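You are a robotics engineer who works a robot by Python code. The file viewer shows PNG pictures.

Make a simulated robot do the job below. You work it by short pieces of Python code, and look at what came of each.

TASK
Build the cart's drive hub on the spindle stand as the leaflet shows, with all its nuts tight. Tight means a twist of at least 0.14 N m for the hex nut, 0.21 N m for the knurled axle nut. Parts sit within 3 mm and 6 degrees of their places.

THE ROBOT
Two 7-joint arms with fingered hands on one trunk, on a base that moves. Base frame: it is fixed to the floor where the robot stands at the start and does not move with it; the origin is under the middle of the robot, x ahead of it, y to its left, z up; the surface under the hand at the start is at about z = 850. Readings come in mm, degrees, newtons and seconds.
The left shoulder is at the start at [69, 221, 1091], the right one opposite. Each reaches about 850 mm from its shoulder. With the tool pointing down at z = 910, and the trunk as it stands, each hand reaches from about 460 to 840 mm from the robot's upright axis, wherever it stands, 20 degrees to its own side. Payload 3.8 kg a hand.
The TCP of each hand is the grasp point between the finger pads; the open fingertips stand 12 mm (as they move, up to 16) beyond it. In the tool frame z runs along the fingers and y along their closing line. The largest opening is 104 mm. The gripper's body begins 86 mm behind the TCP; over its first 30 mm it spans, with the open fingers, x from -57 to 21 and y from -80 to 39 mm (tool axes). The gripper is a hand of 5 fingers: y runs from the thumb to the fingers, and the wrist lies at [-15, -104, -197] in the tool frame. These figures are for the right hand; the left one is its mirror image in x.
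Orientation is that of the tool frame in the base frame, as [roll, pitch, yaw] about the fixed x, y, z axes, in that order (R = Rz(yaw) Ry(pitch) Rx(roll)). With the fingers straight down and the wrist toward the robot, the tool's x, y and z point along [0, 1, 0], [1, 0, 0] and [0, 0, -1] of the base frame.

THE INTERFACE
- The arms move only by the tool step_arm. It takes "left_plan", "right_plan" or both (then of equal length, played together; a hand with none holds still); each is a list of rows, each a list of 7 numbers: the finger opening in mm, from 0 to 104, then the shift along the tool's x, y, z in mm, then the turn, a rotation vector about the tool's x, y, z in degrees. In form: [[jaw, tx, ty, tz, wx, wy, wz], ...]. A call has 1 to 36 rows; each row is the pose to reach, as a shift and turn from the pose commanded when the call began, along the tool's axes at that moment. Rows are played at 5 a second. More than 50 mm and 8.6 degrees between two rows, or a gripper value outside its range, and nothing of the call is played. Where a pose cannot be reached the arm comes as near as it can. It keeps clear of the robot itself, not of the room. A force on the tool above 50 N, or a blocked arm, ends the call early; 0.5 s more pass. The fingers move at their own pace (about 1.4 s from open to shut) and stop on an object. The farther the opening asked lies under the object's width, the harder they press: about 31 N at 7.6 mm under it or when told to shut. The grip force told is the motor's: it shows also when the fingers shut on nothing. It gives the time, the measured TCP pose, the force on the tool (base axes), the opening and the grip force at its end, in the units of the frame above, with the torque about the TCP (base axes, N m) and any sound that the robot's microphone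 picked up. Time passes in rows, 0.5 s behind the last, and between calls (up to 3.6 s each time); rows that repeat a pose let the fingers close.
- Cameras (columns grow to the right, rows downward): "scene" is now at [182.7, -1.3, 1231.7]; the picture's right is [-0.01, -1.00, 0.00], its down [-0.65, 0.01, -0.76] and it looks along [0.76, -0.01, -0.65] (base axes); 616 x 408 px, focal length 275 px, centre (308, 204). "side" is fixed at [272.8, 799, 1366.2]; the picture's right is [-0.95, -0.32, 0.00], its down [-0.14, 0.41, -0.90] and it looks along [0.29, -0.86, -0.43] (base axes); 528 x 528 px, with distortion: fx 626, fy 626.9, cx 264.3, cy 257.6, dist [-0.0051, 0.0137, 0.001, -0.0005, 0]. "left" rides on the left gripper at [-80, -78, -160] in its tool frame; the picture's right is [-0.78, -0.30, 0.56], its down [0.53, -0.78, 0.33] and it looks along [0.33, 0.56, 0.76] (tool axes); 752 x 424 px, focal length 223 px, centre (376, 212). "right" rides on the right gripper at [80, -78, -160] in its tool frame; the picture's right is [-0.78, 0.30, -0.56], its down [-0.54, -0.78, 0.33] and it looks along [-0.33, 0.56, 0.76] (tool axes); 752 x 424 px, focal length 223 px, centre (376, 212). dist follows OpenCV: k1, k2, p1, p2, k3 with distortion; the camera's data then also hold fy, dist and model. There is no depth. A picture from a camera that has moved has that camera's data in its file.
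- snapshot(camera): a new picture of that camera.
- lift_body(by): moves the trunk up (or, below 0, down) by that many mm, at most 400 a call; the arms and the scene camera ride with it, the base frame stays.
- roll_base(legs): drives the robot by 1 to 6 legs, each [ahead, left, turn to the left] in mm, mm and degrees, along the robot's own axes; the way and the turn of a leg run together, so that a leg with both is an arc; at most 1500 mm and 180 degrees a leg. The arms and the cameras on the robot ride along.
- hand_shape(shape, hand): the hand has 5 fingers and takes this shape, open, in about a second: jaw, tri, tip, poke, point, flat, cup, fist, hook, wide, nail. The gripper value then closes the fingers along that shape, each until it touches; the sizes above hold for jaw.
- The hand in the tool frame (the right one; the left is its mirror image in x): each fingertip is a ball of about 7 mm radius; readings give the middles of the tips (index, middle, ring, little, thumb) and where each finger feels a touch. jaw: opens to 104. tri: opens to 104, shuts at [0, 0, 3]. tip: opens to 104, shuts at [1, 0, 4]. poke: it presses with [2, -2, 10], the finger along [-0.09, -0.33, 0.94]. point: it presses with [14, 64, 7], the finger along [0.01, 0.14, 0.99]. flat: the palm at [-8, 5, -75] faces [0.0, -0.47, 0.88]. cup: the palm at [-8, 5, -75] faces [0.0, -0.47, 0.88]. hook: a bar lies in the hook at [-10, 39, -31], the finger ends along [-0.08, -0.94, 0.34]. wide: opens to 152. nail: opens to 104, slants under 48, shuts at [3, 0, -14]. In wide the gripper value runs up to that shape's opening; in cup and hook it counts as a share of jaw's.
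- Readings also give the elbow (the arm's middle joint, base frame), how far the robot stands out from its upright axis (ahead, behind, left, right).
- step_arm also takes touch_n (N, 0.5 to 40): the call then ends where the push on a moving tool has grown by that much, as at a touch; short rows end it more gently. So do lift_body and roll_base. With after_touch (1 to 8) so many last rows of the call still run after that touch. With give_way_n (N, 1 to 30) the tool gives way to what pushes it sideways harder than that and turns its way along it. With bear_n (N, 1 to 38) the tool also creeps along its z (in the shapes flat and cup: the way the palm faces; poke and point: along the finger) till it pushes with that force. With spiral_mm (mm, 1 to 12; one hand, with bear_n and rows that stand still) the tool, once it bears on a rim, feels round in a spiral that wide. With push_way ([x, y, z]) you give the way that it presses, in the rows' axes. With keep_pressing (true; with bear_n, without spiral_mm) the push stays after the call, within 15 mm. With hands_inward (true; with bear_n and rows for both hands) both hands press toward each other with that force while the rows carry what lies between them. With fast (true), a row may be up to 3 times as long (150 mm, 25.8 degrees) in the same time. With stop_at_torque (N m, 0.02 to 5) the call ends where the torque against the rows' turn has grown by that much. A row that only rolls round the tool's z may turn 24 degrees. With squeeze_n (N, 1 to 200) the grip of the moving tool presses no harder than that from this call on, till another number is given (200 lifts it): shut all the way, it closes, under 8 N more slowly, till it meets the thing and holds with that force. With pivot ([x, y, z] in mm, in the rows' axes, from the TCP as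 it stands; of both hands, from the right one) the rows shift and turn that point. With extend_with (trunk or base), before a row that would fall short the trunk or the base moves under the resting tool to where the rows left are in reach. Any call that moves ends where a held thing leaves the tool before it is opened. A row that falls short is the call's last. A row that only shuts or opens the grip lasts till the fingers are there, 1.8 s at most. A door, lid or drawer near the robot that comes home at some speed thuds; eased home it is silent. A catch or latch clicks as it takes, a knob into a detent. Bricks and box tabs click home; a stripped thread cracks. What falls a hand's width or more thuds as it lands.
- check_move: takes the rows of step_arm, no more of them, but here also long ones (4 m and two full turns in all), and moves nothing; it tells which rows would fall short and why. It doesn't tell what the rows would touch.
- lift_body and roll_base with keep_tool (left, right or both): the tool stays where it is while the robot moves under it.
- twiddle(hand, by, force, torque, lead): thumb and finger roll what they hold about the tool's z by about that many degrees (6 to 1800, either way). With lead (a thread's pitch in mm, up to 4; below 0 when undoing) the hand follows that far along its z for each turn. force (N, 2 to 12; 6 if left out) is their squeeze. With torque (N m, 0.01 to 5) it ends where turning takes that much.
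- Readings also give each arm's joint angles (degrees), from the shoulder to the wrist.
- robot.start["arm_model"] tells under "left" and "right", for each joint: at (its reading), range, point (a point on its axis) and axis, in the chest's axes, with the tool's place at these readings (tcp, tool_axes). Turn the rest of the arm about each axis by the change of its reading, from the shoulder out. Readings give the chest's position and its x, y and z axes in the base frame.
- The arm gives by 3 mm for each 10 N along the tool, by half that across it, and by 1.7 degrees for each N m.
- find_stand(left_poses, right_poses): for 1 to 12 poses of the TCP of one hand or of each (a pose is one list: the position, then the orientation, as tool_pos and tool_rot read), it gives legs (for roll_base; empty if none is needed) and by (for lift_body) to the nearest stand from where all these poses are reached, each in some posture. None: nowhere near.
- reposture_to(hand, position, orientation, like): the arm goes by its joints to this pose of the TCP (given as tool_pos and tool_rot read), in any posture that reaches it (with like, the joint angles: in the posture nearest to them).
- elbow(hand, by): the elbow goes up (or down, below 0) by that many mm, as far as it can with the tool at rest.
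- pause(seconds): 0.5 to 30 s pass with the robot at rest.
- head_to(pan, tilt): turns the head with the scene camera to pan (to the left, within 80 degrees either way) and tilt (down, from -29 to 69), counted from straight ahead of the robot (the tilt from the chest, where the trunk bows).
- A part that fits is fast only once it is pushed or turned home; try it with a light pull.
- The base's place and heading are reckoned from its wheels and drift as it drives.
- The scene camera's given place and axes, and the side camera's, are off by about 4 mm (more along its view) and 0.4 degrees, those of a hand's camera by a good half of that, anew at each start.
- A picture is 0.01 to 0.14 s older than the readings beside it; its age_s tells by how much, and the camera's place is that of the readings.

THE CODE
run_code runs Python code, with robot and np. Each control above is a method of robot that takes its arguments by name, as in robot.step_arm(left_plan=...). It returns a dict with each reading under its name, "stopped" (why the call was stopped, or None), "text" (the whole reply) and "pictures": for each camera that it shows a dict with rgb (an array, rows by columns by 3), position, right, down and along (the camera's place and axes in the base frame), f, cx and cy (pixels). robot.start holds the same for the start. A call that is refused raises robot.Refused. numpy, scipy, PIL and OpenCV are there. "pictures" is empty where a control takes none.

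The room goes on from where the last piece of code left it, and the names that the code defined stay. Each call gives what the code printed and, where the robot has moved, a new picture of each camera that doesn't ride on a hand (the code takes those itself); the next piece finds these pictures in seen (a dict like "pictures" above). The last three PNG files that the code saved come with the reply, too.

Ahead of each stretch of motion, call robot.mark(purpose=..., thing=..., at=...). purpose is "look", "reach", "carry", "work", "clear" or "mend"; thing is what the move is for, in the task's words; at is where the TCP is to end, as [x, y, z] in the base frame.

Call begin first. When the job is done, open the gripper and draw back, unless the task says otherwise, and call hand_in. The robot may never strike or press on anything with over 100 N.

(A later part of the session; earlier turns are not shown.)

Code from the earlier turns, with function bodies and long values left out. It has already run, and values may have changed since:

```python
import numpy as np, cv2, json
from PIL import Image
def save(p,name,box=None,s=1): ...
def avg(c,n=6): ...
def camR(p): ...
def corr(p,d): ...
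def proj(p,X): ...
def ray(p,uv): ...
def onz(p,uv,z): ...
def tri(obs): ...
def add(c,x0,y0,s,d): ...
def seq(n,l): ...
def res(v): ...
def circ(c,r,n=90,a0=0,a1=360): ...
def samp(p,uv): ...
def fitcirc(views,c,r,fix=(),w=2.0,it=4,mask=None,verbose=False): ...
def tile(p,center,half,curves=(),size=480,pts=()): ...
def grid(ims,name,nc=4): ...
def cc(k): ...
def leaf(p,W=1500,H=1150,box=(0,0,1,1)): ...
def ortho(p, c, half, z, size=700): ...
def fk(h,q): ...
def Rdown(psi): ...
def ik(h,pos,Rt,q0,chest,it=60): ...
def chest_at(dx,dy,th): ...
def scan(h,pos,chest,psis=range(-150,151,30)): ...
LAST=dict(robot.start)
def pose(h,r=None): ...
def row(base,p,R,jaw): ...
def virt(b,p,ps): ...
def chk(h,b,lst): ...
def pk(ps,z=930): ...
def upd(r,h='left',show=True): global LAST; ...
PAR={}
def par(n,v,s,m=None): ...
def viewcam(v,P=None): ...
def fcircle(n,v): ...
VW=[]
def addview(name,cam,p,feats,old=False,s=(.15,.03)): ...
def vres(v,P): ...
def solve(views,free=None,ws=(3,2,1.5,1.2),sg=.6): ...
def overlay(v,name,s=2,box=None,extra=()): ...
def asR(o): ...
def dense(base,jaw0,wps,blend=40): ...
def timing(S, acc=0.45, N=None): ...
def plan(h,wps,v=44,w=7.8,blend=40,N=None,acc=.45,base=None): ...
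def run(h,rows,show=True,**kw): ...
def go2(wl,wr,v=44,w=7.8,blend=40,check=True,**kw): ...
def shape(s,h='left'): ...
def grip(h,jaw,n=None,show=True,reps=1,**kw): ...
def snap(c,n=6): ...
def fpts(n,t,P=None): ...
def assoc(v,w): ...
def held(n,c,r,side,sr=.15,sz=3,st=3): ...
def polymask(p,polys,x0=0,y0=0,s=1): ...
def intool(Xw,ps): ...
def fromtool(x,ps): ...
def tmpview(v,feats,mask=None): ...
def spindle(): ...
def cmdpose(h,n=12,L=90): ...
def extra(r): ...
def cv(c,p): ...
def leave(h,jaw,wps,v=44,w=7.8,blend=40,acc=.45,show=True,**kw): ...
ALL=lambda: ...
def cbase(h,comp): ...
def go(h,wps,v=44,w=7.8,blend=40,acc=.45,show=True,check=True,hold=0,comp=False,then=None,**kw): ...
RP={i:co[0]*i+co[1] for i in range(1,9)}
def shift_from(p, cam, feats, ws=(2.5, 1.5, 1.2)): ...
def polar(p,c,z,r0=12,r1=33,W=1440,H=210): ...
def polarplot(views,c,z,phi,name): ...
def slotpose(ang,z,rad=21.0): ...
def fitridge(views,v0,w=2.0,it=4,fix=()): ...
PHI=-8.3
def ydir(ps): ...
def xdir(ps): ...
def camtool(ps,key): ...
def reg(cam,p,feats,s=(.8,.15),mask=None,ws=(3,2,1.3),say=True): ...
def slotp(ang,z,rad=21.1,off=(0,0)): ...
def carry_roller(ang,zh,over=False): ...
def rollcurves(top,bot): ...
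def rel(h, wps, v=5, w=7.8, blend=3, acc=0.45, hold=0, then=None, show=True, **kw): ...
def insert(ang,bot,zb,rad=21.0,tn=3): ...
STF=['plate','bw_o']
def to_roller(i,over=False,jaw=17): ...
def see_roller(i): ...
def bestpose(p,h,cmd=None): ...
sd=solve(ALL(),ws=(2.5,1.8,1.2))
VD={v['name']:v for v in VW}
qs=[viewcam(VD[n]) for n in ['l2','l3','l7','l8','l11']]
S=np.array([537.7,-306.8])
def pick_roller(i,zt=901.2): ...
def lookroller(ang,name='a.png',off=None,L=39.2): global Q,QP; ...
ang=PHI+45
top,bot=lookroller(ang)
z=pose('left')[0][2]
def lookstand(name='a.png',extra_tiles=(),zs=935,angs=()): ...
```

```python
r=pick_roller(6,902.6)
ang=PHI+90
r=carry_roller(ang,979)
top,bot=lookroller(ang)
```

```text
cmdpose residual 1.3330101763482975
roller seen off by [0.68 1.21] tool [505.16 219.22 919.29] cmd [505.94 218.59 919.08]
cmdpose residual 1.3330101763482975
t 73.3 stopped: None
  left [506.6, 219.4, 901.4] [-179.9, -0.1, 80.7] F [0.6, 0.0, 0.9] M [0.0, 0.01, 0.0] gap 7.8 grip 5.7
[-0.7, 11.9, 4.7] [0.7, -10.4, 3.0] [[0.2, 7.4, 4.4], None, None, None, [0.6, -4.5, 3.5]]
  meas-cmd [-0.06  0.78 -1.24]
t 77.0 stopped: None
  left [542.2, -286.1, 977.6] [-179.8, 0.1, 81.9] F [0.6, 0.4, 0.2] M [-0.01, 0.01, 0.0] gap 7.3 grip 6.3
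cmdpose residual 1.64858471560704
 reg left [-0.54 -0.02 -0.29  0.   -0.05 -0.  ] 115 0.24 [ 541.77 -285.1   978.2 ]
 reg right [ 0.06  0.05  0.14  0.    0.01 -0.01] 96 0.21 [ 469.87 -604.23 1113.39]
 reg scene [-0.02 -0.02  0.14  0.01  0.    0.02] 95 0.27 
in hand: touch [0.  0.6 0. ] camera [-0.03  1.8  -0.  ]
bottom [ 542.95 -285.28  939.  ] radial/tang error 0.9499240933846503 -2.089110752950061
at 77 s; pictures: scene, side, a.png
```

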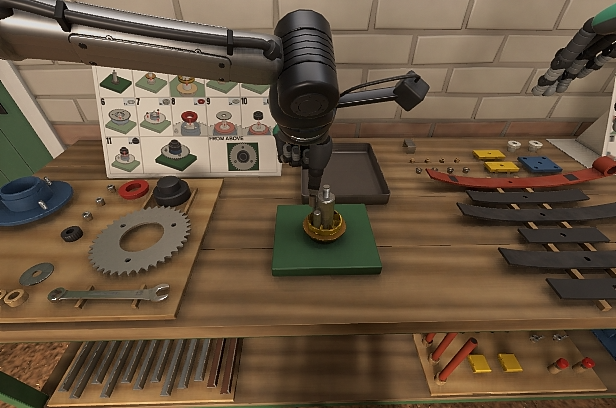

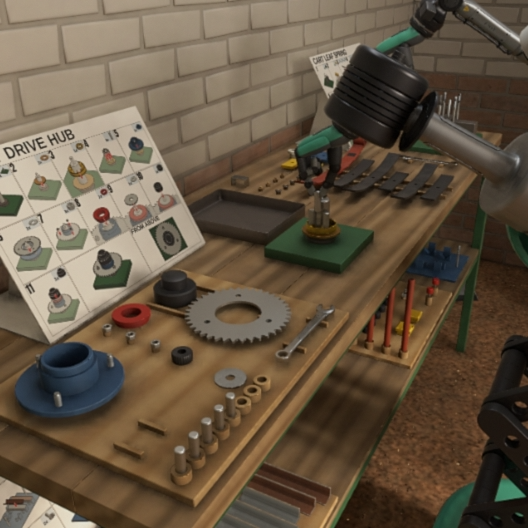

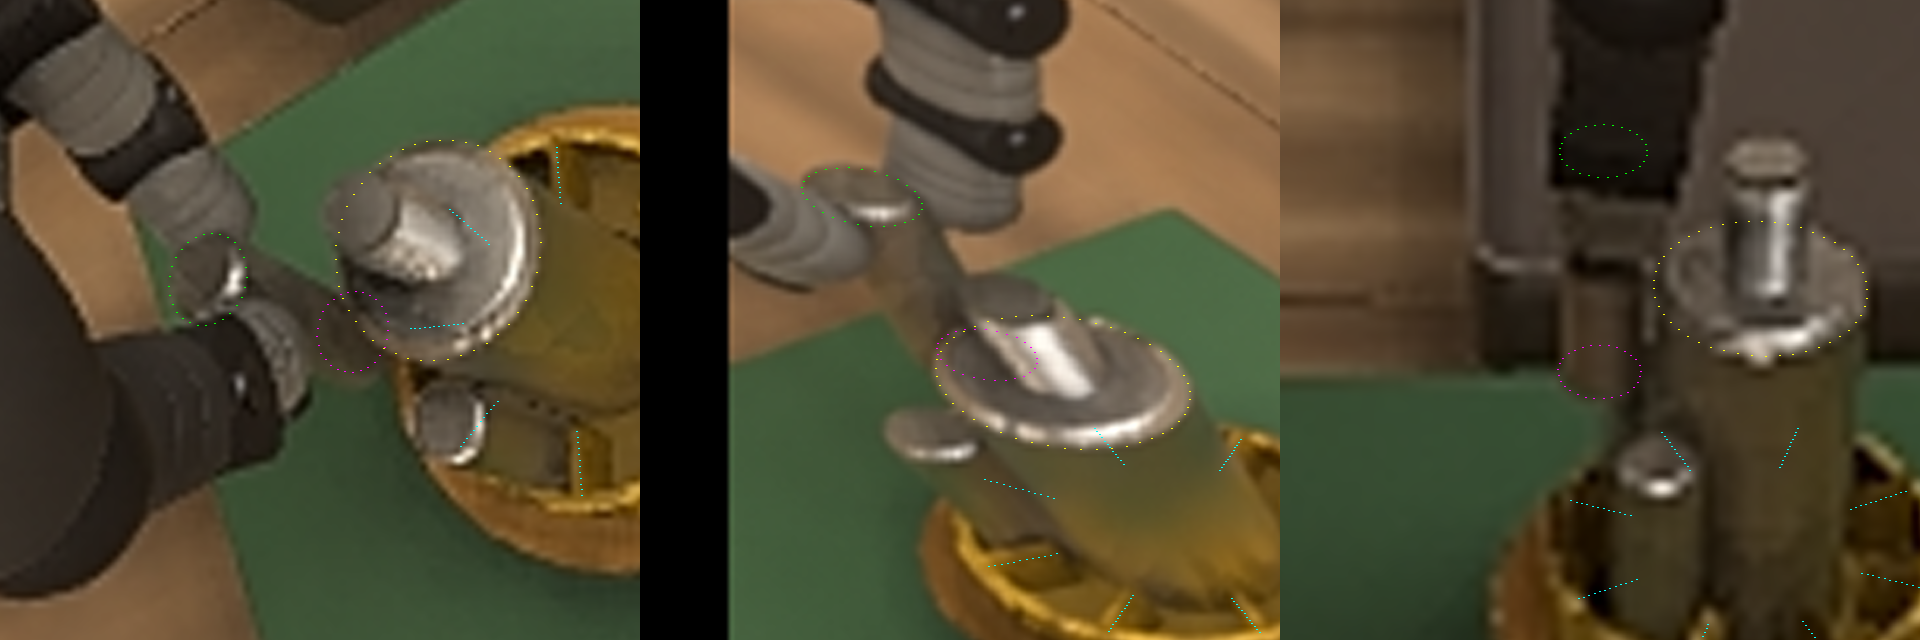

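```python
bot2=bot+1.0*xdir(ang)
r=insert(ang,bot2,899.5,rad=20.9,tn=3)
top,bot=lookroller(ang)
```

```text
cmdpose residual 1.64858471560704
t 79.7 stopped: stopped in row 11 (left hand): the force on the tool changed by as much as was asked; the commanded pose now lies on the row's line, as far along as the tool got
  left [539.5, -285.8, 949.4] [-179.8, 0.1, 81.8] F [-0.8, -0.2, -0.7] M [0.02, 0.01, 0.0] gap 9.1 grip 3.9
  >> stopped in row 11 (left hand): the force on the tool changed by as much as was asked; the commanded pose now lies on the row's line, as far along as the tool got
[-0.6, 10.8, 4.5] [0.7, -10.4, 3.0] [[0.1, 6.9, 3.6], None, None, None, [0.1, -4.5, 3.4]]
 reg left [-0.1   0.17 -0.05 -0.01  0.01 -0.01] 116 0.26 [ 539.34 -284.97  949.89]
 reg right [-0.12  0.06  0.21 -0.01  0.01 -0.03] 99 0.3 [ 470.1  -604.63 1112.64]
 reg scene [0.01 0.03 0.17 0.   0.01 0.02] 94 0.29 
in hand: touch [0.07 0.6  0.  ] camera [ 0.2   1.12 -0.  ]
bottom [ 540.21 -284.96  910.69] radial/tang error 0.8733962945443179 0.664410815826982
at 80 s; pictures: scene, side, a.png
```

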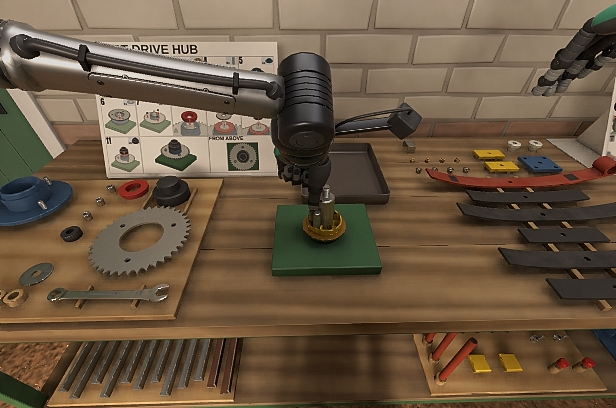

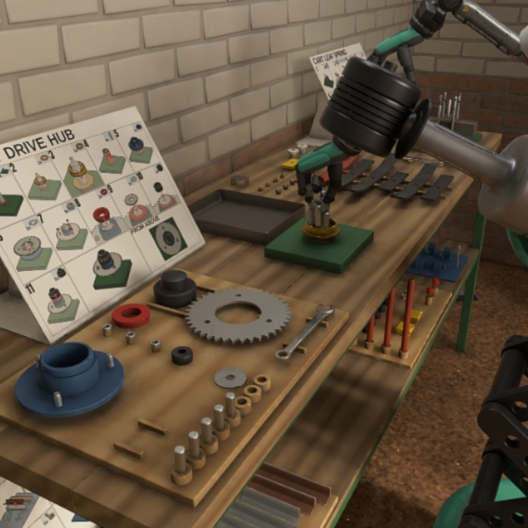

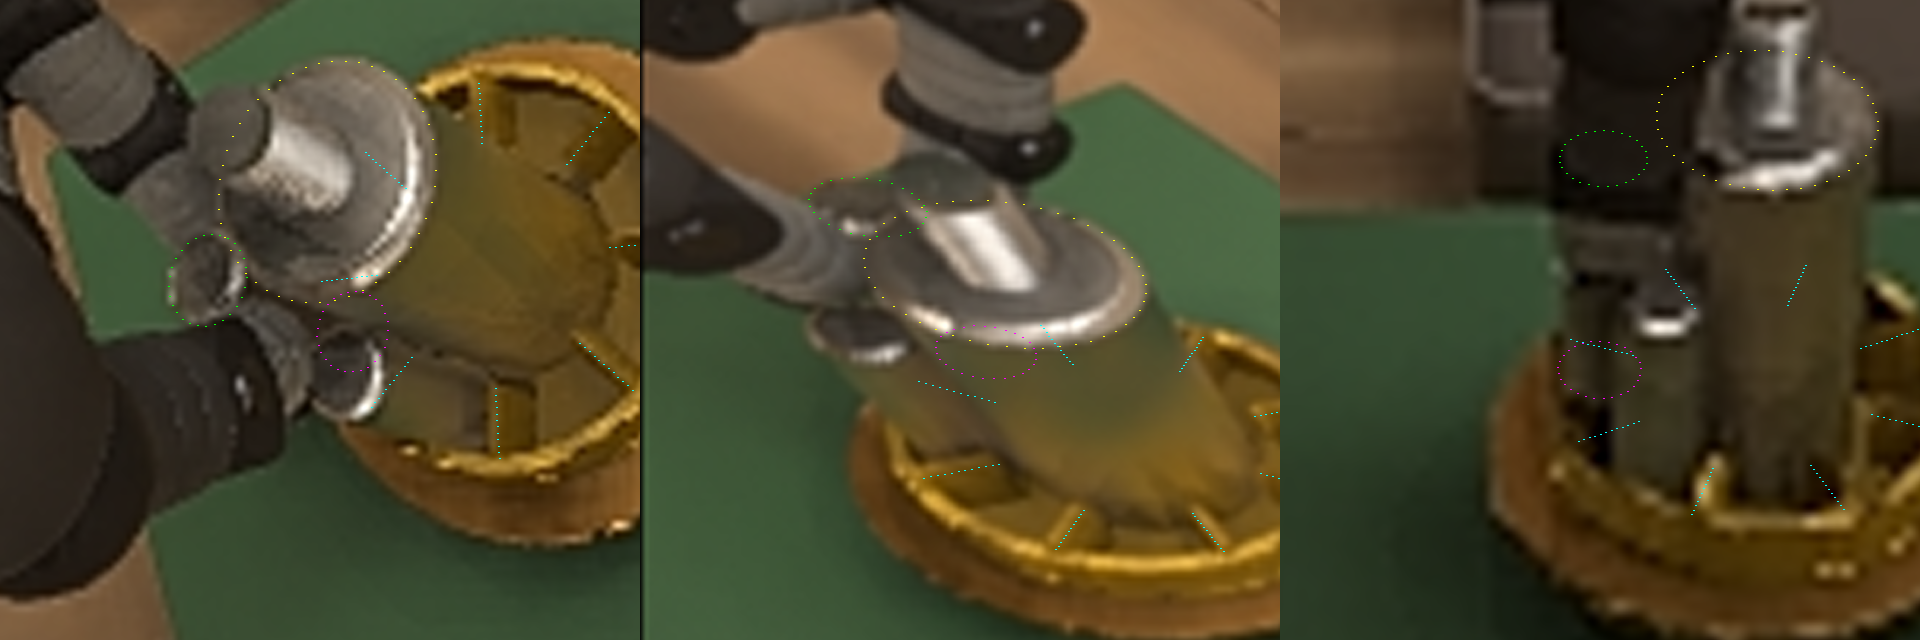

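```python
ps_=snap('side',16); qs_=reg('side',ps_,['plate','bw_o'],s=(.5,.08)) if False else viewcam(dict(name='x',cam='side',p=ps_,old=True))
cs=[circ(top,5.9,30),circ(bot,5.9,30),np.concatenate([circ(slotp(a,935),5.9,30) for a in (PHI+45,PHI+135)]),circ([*S,906.4],29.6,90)]
Qb={c:dict(Q[c],rgb=snap(c,12)['rgb']) for c in Q}
def bright(im,g=.65): return Image.fromarray((255*(np.asarray(im)/255.)**g).astype(np.uint8))
c0=slotp(ang,925)
grid([bright(tile(qs_,c0,40,[],700)),bright(tile(Qb['scene'],c0,40,[],700)),bright(tile(qs_,c0,40,cs,700)),bright(tile(Qb['scene'],c0,40,cs,700))],'a.png',2)
grid([bright(tile(Qb['left'],c0,35,cs,800)),bright(tile(Qb['right'],c0,35,cs,800))],'b.png',2)
print(cmdpose('left')[0])
```

```text
[ 539.76 -284.88  949.66]
at 80 s; pictures: scene, side, a.png, b.png
```

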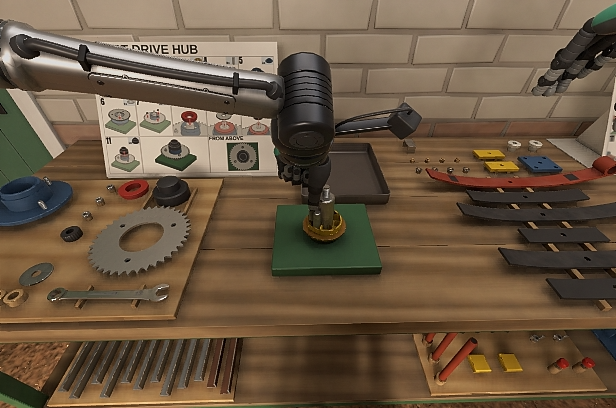

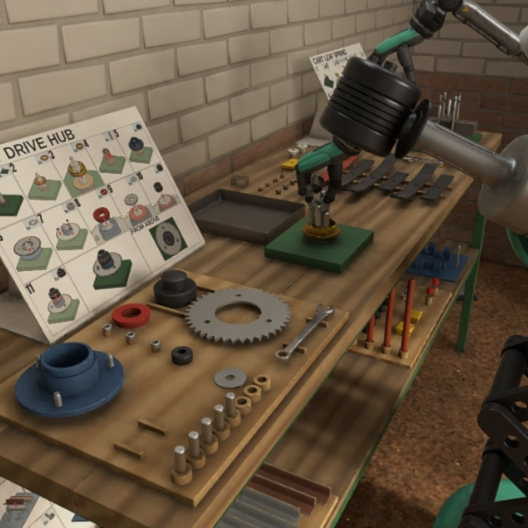

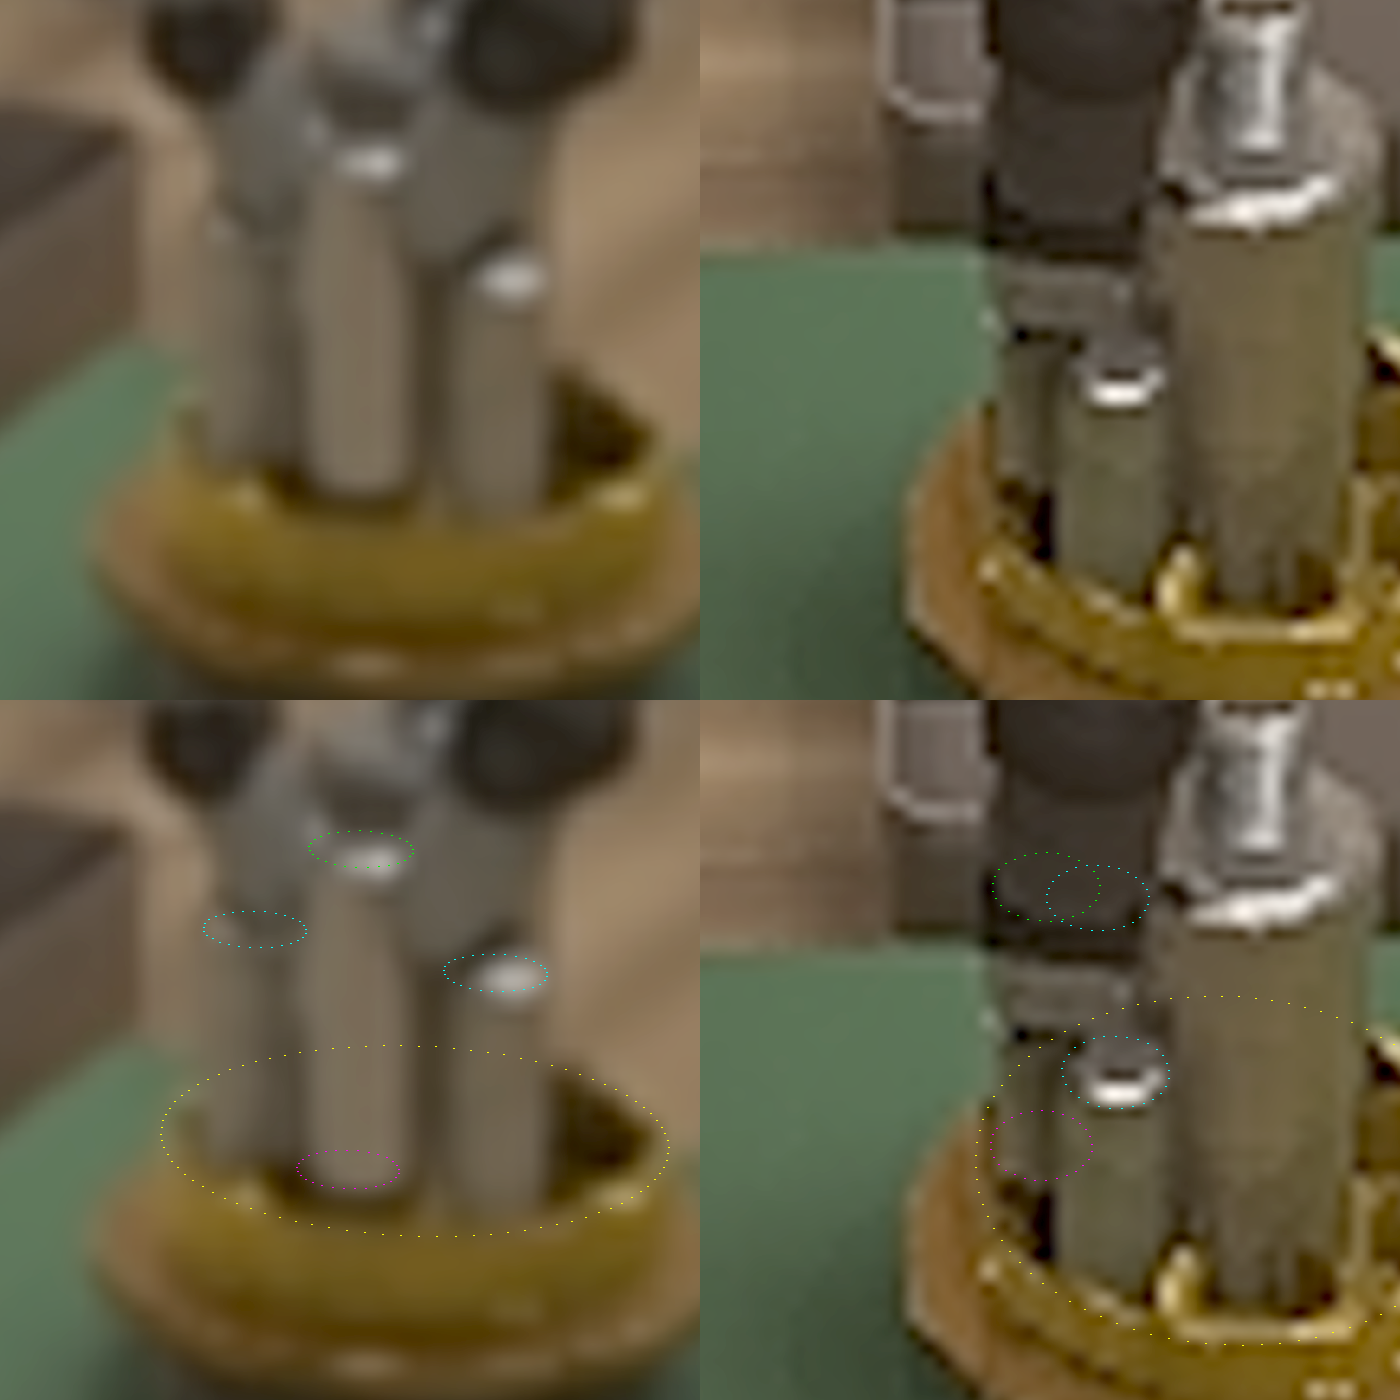

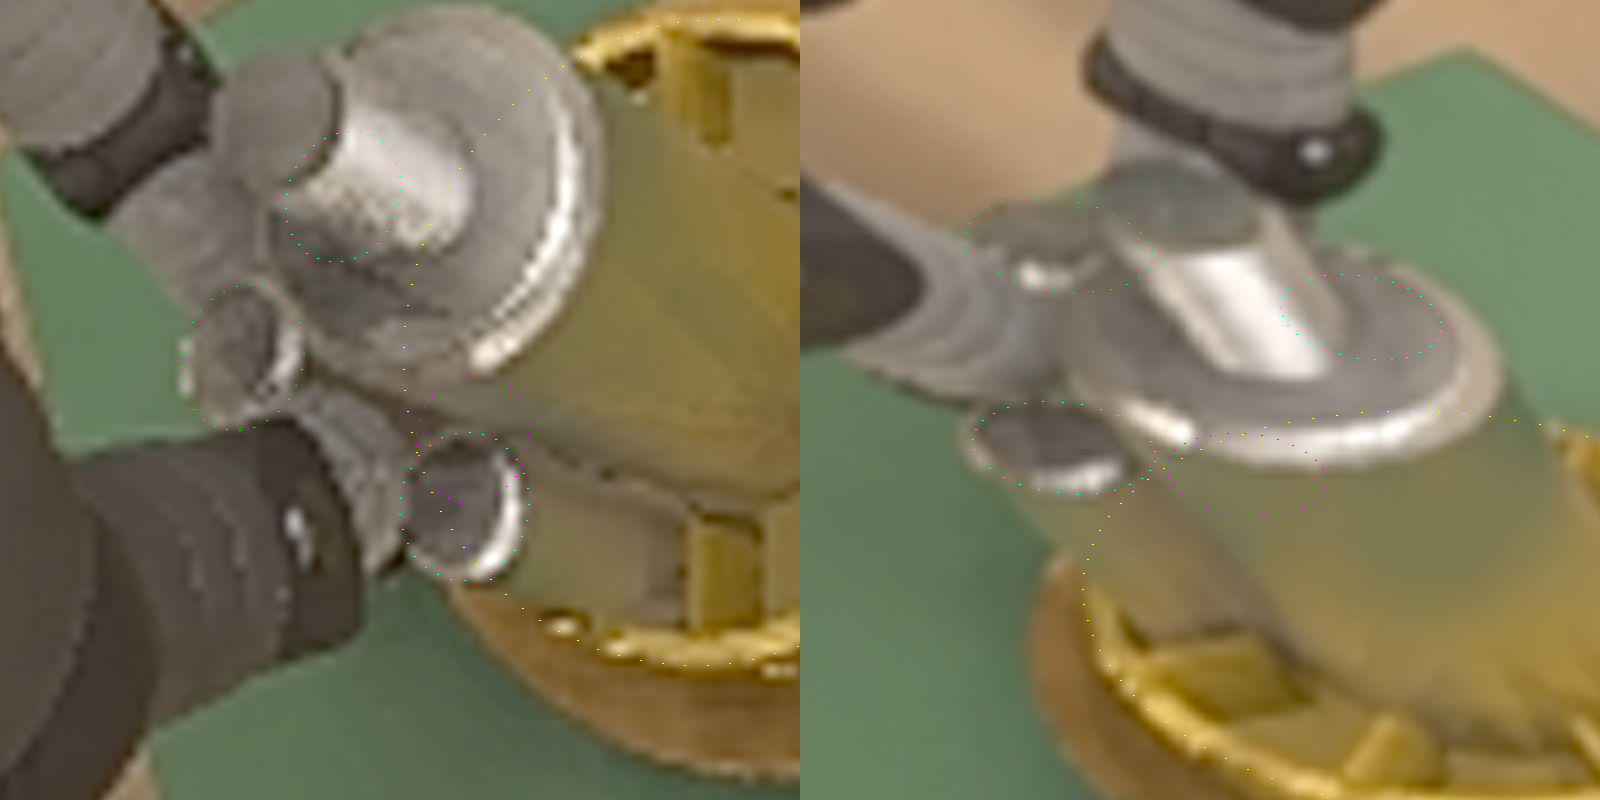

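```python
d=-1.2*xdir(ang)-.5*ydir(ang)
r=rel('left',[(d+[0,0,-1],0,0),(d+[0,0,-5],0,0)],v=2,blend=.5,hold=2); print(r['left_fingertips'][0],r['left_fingertips'][4],r.get('left_touch'))
top,bot=lookroller(ang,'b.png')
def sideview(c0,cs,name='a.png'):
    qs_=viewcam(dict(name='x',cam='side',p=snap('side',8),old=True))
    grid([bright(tile(qs_,c0,40,cs,600)),bright(tile(Q['scene'],c0,40,cs,600))],name,2)
sideview(c0,[circ(top,5.9,30),circ(bot,5.9,30)])
```

```text
t 81.4 stopped: None
  left [540.4, -285.1, 948.0] [180.0, 0.2, 81.9] F [0.9, 1.1, 7.4] M [-0.02, 0.0, 0.01] gap 7.7 grip 6.0
[-0.6, 10.8, 4.5] [0.7, -10.4, 3.0] [[-1.6, 9.4, 7.7], None, None, None, [-1.7, -8.5, 6.3]]
 reg left [-0.26 -0.53 -0.45  0.04 -0.03 -0.04] 125 0.29 [ 540.72 -285.47  947.99]
 reg right [-0.05  0.1   0.18 -0.    0.01 -0.03] 99 0.21 [ 469.53 -604.21 1112.98]
 reg scene [-0.01  0.01  0.14  0.01  0.    0.03] 98 0.21 
in hand: touch [-1.15  0.6   0.  ] camera [ 0.1   0.73 -0.  ]
bottom [ 541.3  -286.09  908.79] radial/tang error -0.08343367611762537 -0.5762901888500358
at 81 s; pictures: scene, side, b.png, a.png
```

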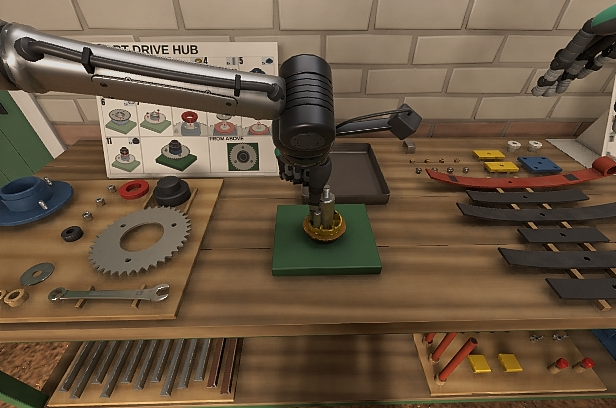

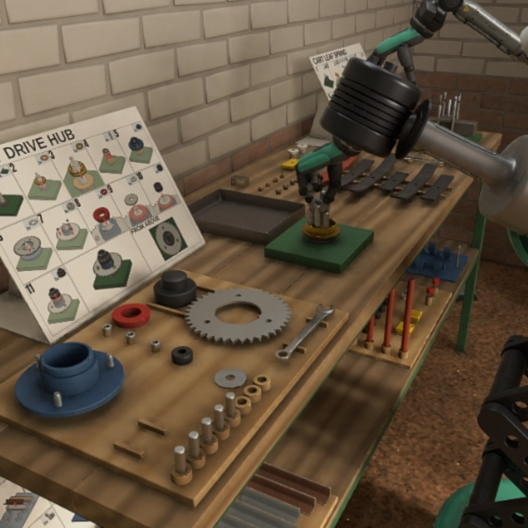

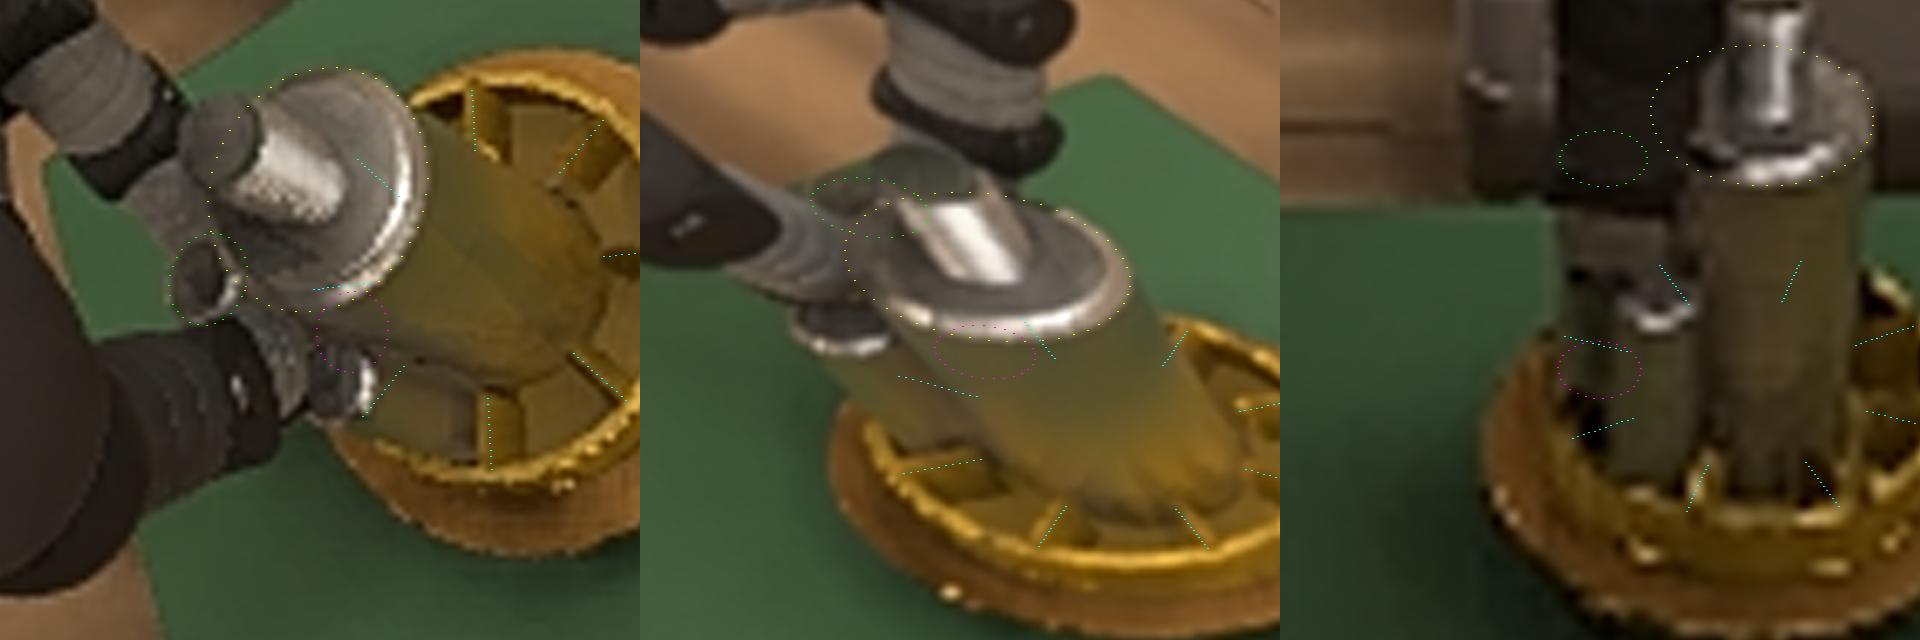

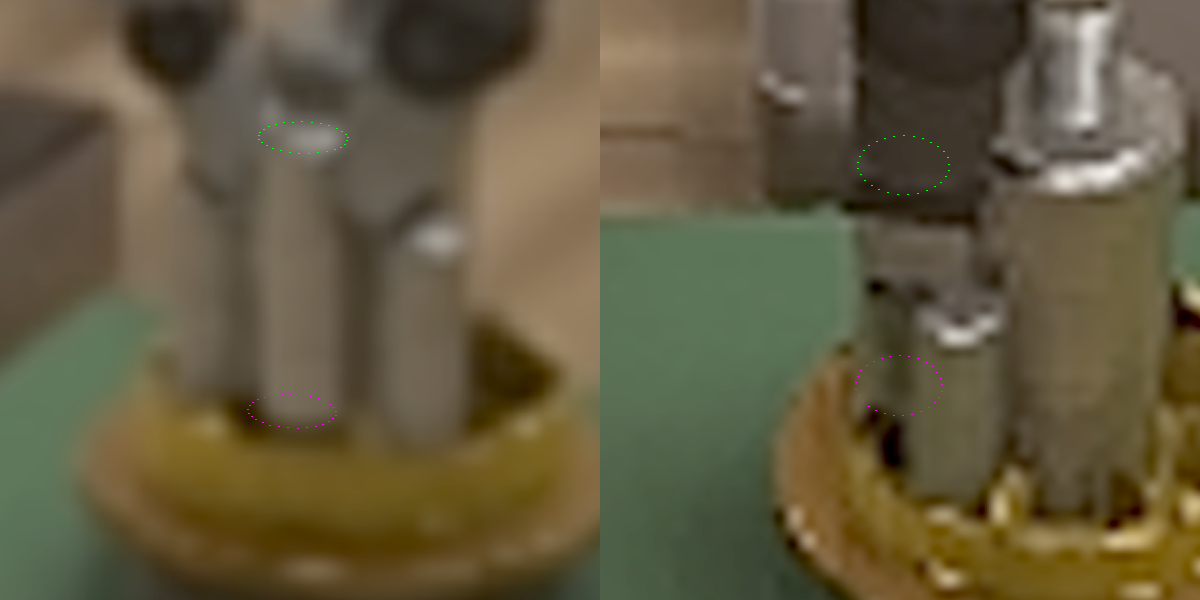

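```python
robot.mark(purpose='clear',thing='roller (let it slip into its pocket)',at=list(pose('left')[0]+[0,0,1]))
r=run('left',[[0,0,0,-3,0,0,0],[17,0,0,-3,0,0,0]]); extra(r)
Q={c:reg(c,snap(c),STF,s=(.5,.08),ws=(2,1.3),say=False) for c in ['left','scene']}
cs=[np.concatenate([circ(slotp(a,935),5.9,30) for a in (PHI+45,PHI+90,PHI+135)])]
qs_=viewcam(dict(name='x',cam='side',p=snap('side',8),old=True)); c0=slotp(ang,925)
grid([bright(tile(q_,c0,40,cs,600)) for q_ in (qs_,Q['scene'],Q['left'])],'a.png',3)
```

```text
t 82.9 stopped: None
  left [540.4, -285.3, 947.8] [-179.9, 0.1, 81.8] F [-0.3, -0.1, 2.2] M [-0.02, -0.03, 0.01] gap 20.7 grip 0.0
at 83 s; pictures: scene, side, a.png
```

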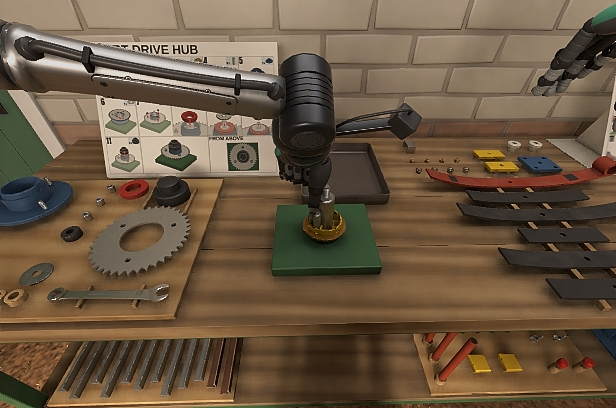

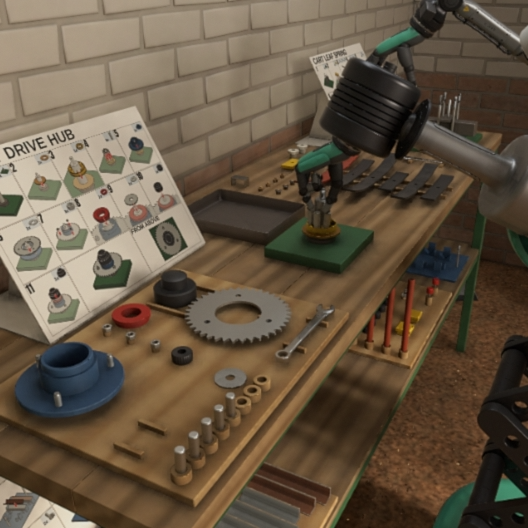

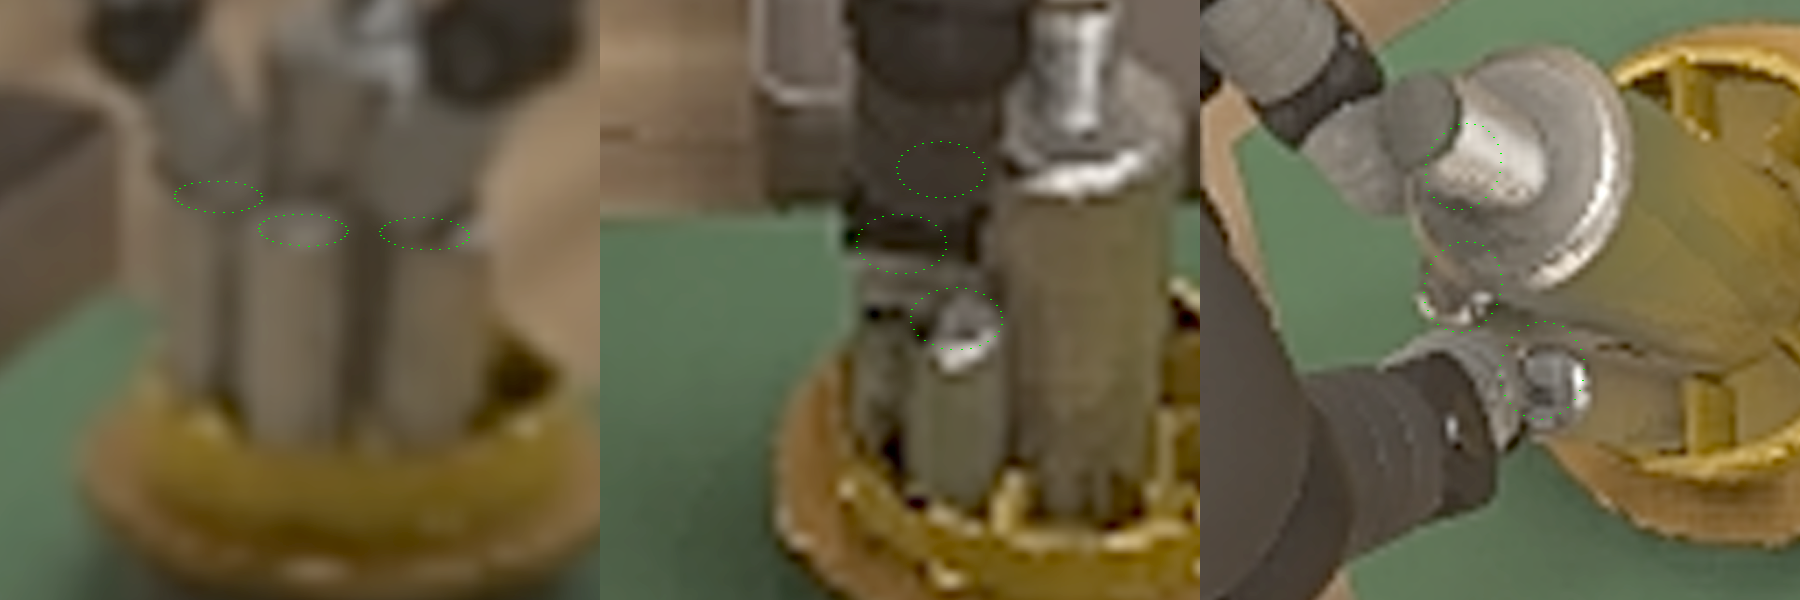

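```python
def to_roller(i,over=False,jaw=17,opened=False):
    p0,R0=pose('left'); ps=np.degrees(np.arctan2(R0[1,1],R0[0,1])); f=lambda u: ps+(-9.4-ps)*u; out=ydir(ps+90)
    c=np.r_[RP[i],919]
    robot.mark(purpose='clear',thing='roller, on to the next roller',at=list(c))
    up=p0+3*out; up[2]=1015 if over else 1000
    mid=up+(c-up)*.3; mid[2]=1020 if over else 1005
    wps=[([*(p0+1.0*out)[:2],p0[2]+15],ps,jaw,8),(up,ps,jaw+3,22),(mid,f(.35),26,80),([*RP[i],960],-9.4,26,35),(c,-9.4,26)]
    return go('left',wps,acc=.4) if opened else leave('left',jaw,wps,acc=.4)
r=to_roller(5,opened=True)
Qs=lookstand(angs=[PHI+135,PHI+90,PHI+45])
polarplot([Qs['right'],Qs['scene']],S,906.5,PHI,'b.png')
```

```text
cmdpose residual 1.287771241808798
  meas-cmd [-0.73  0.09  0.19]
t 86.8 stopped: None
  left [509.6, 243.9, 919.4] [179.8, 0.1, 80.7] F [0.5, -0.6, -0.6] M [-0.01, -0.03, 0.01] gap 24.4 grip 0.0
at 87 s; pictures: scene, side, a.png, b.png
```

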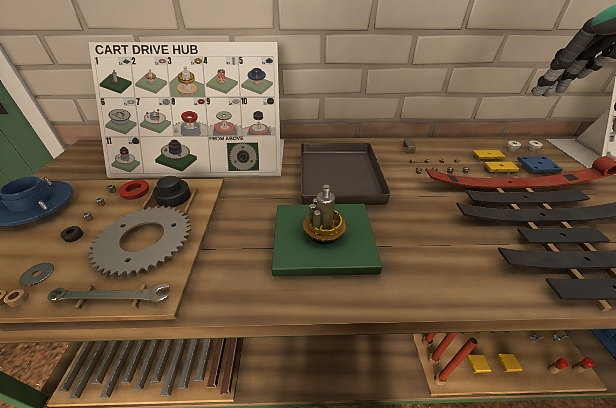

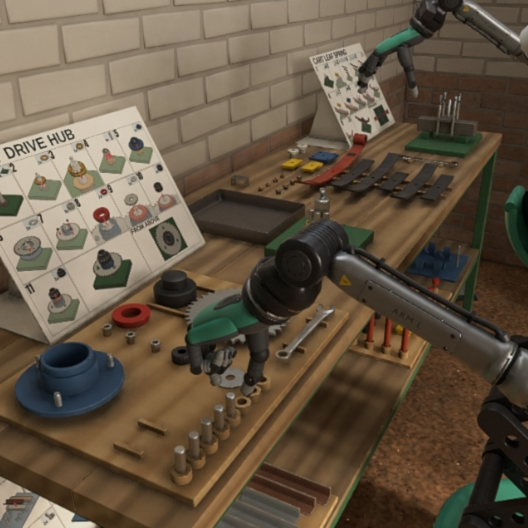

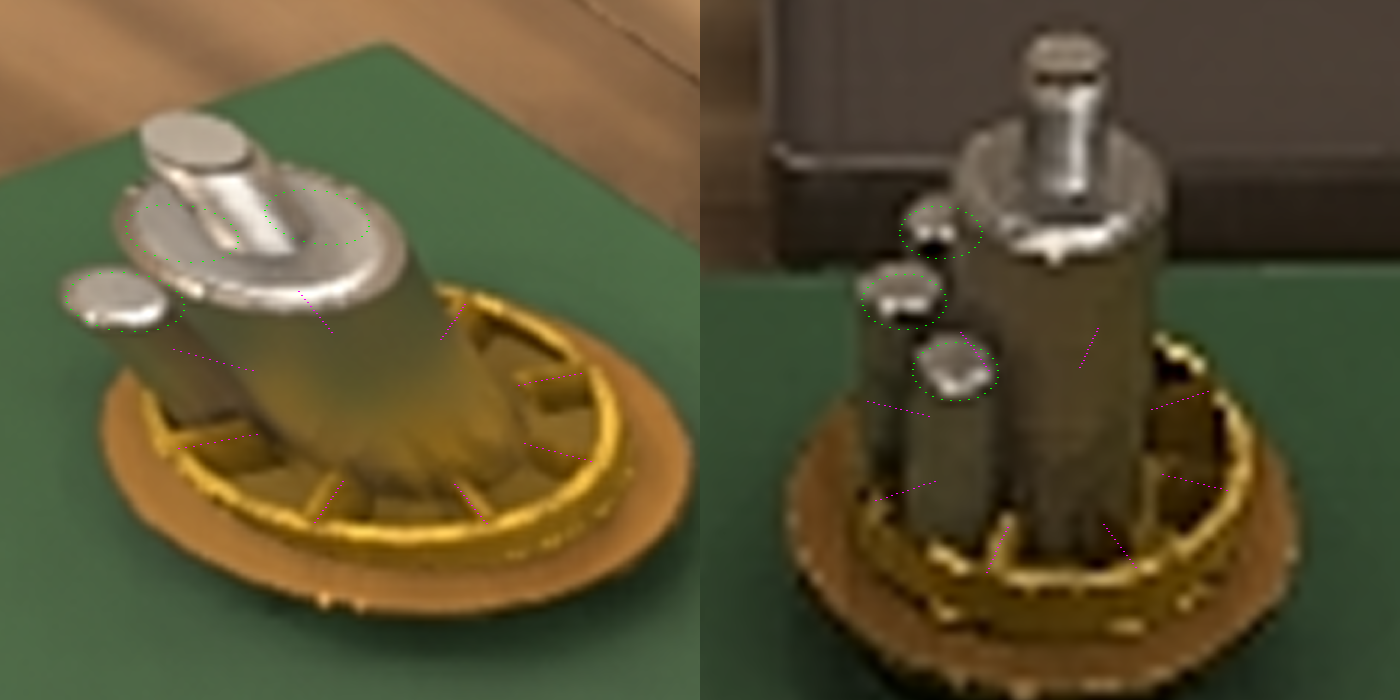

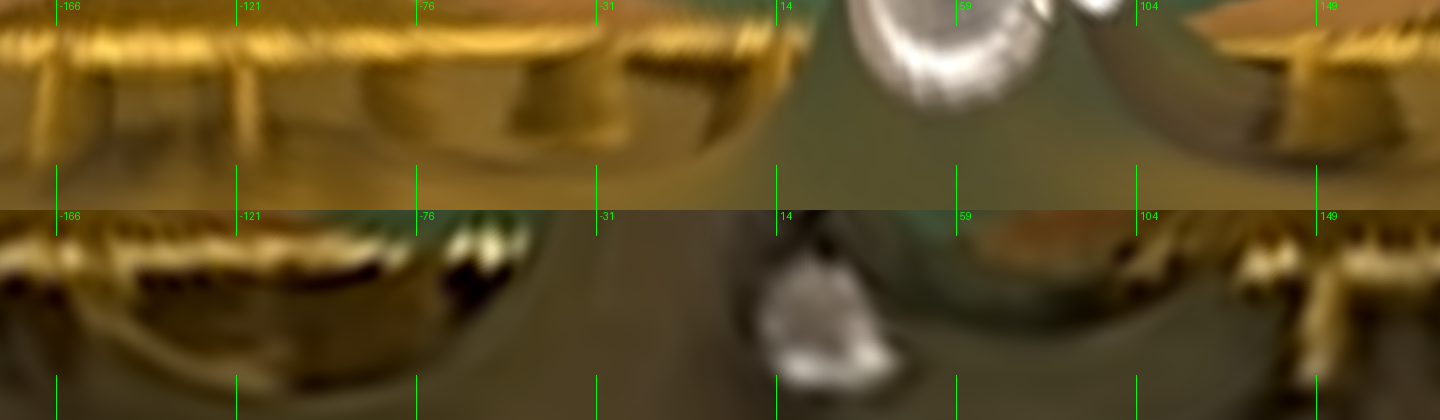

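```python
PHI=-7.0
r=pick_roller(5,900.8)
ang=PHI-45
r=carry_roller(ang,954,over=True)
top,bot=lookroller(ang)
print(LAST['left_joint angles'])
```

```text
roller seen off by [0.17 1.98] tool [509.19 243.56 919.3 ] cmd [509.84 244.13 918.73]
t 89.3 stopped: None
  left [511.1, 245.9, 899.0] [179.8, 0.1, 80.7] F [-0.4, 0.5, 0.0] M [0.0, -0.02, -0.03] gap 9.1 grip 5.7
[-1.2, 10.1, 3.9] [-0.6, -12.3, 3.2] [[0.1, 5.3, 4.4], None, None, None, [-0.1, -7.9, 2.6]]
Traceback (most recent call last):
  File "code44", line 3, in <module>
    r=pick_roller(5,900.8)
  File "code36", line 12, in pick_roller
    tc=r.get('left_touch'); assert tc and tc[0] and tc[4] and 3<r['left_finger_gap']<9
                                   ^^^^^^^^^^^^^^^^^^^^^^^^^^^^^^^^^^^^^^^^^^^^^^^^^^^
AssertionError
at 89 s; pictures: scene, side
```

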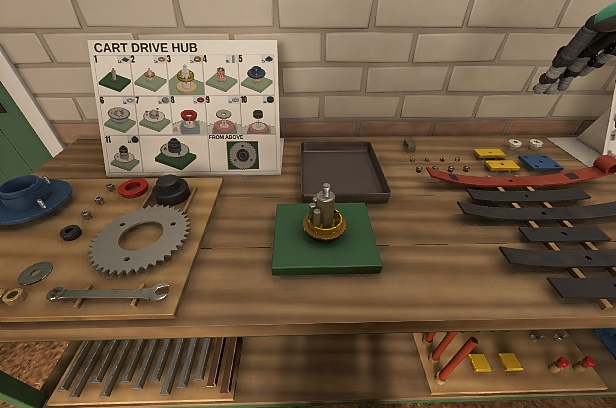

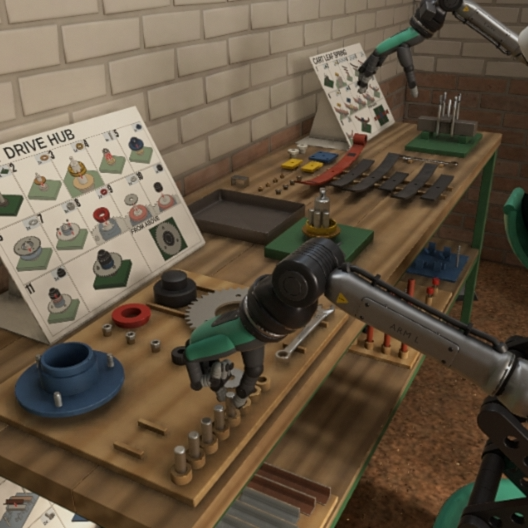

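```python
def pick_roller(i,zt=901.2):
    b=cmdpose('left'); p=bestpose(snap('left'),'left',b); q=cv('left',p); t=p['best'][0]
    f=fitcirc([q],[*RP[i],901.3],5.75,fix=(2,3),w=2.2); f=fitcirc([q],f[:3],5.75,fix=(2,3),w=1.5)
    print('roller seen off by',f[:2]-RP[i],'tool',t,'cmd',b[0])
    assert np.linalg.norm(f[:2]-RP[i])<2.8
    c=np.r_[.65*f[:2]+.35*RP[i],zt]+.3*xdir(-9.4)+.2*ydir(-9.4); d=c-t; d[2]+=.4
    robot.mark(purpose='reach',thing='roller',at=list(c))
    r=rel('left',[([d[0],d[1],d[2]*.45],0,24),(d,0,20)],v=7,blend=4,then=0,squeeze_n=6)
    print(r['left_fingertips'][0],r['left_fingertips'][4],r.get('left_touch'))
    tc=r.get('left_touch'); assert tc and tc[0] and tc[4] and 3<r['left_finger_gap']<12
    return r
ang=PHI-45
r=carry_roller(ang,953,over=True)
top,bot=lookroller(ang)
print(LAST['left_joint angles'])
```

```text
meas-cmd [ 0.14 -0.05 -0.66]
t 94.4 stopped: None
  left [552.5, -325.4, 954.3] [-179.8, -0.3, -52.0] F [-0.1, 1.1, -0.1] M [0.01, 0.03, 0.0] gap 7.2 grip 2.8
 reg left [-0.19  0.17 -0.65 -0.03 -0.02  0.02] 114 0.33 [ 553.58 -325.01  954.62]
 reg right [-0.2   0.08  0.15 -0.02 -0.   -0.02] 85 0.3 [ 470.03 -604.52 1112.82]
 reg scene [-0.09  0.06  0.04 -0.01 -0.01  0.02] 98 0.22 
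in hand: touch [ 0.21 -0.2   0.  ] camera [0.95 0.7  0.  ]
bottom [ 553.74 -325.62  915.42] radial/tang error 3.606589186555255 1.056929595320824
[110.4, 3.6, -96.1, 45.3, 137.0, -91.9, -89.3]
at 94 s; pictures: scene, side, a.png
```

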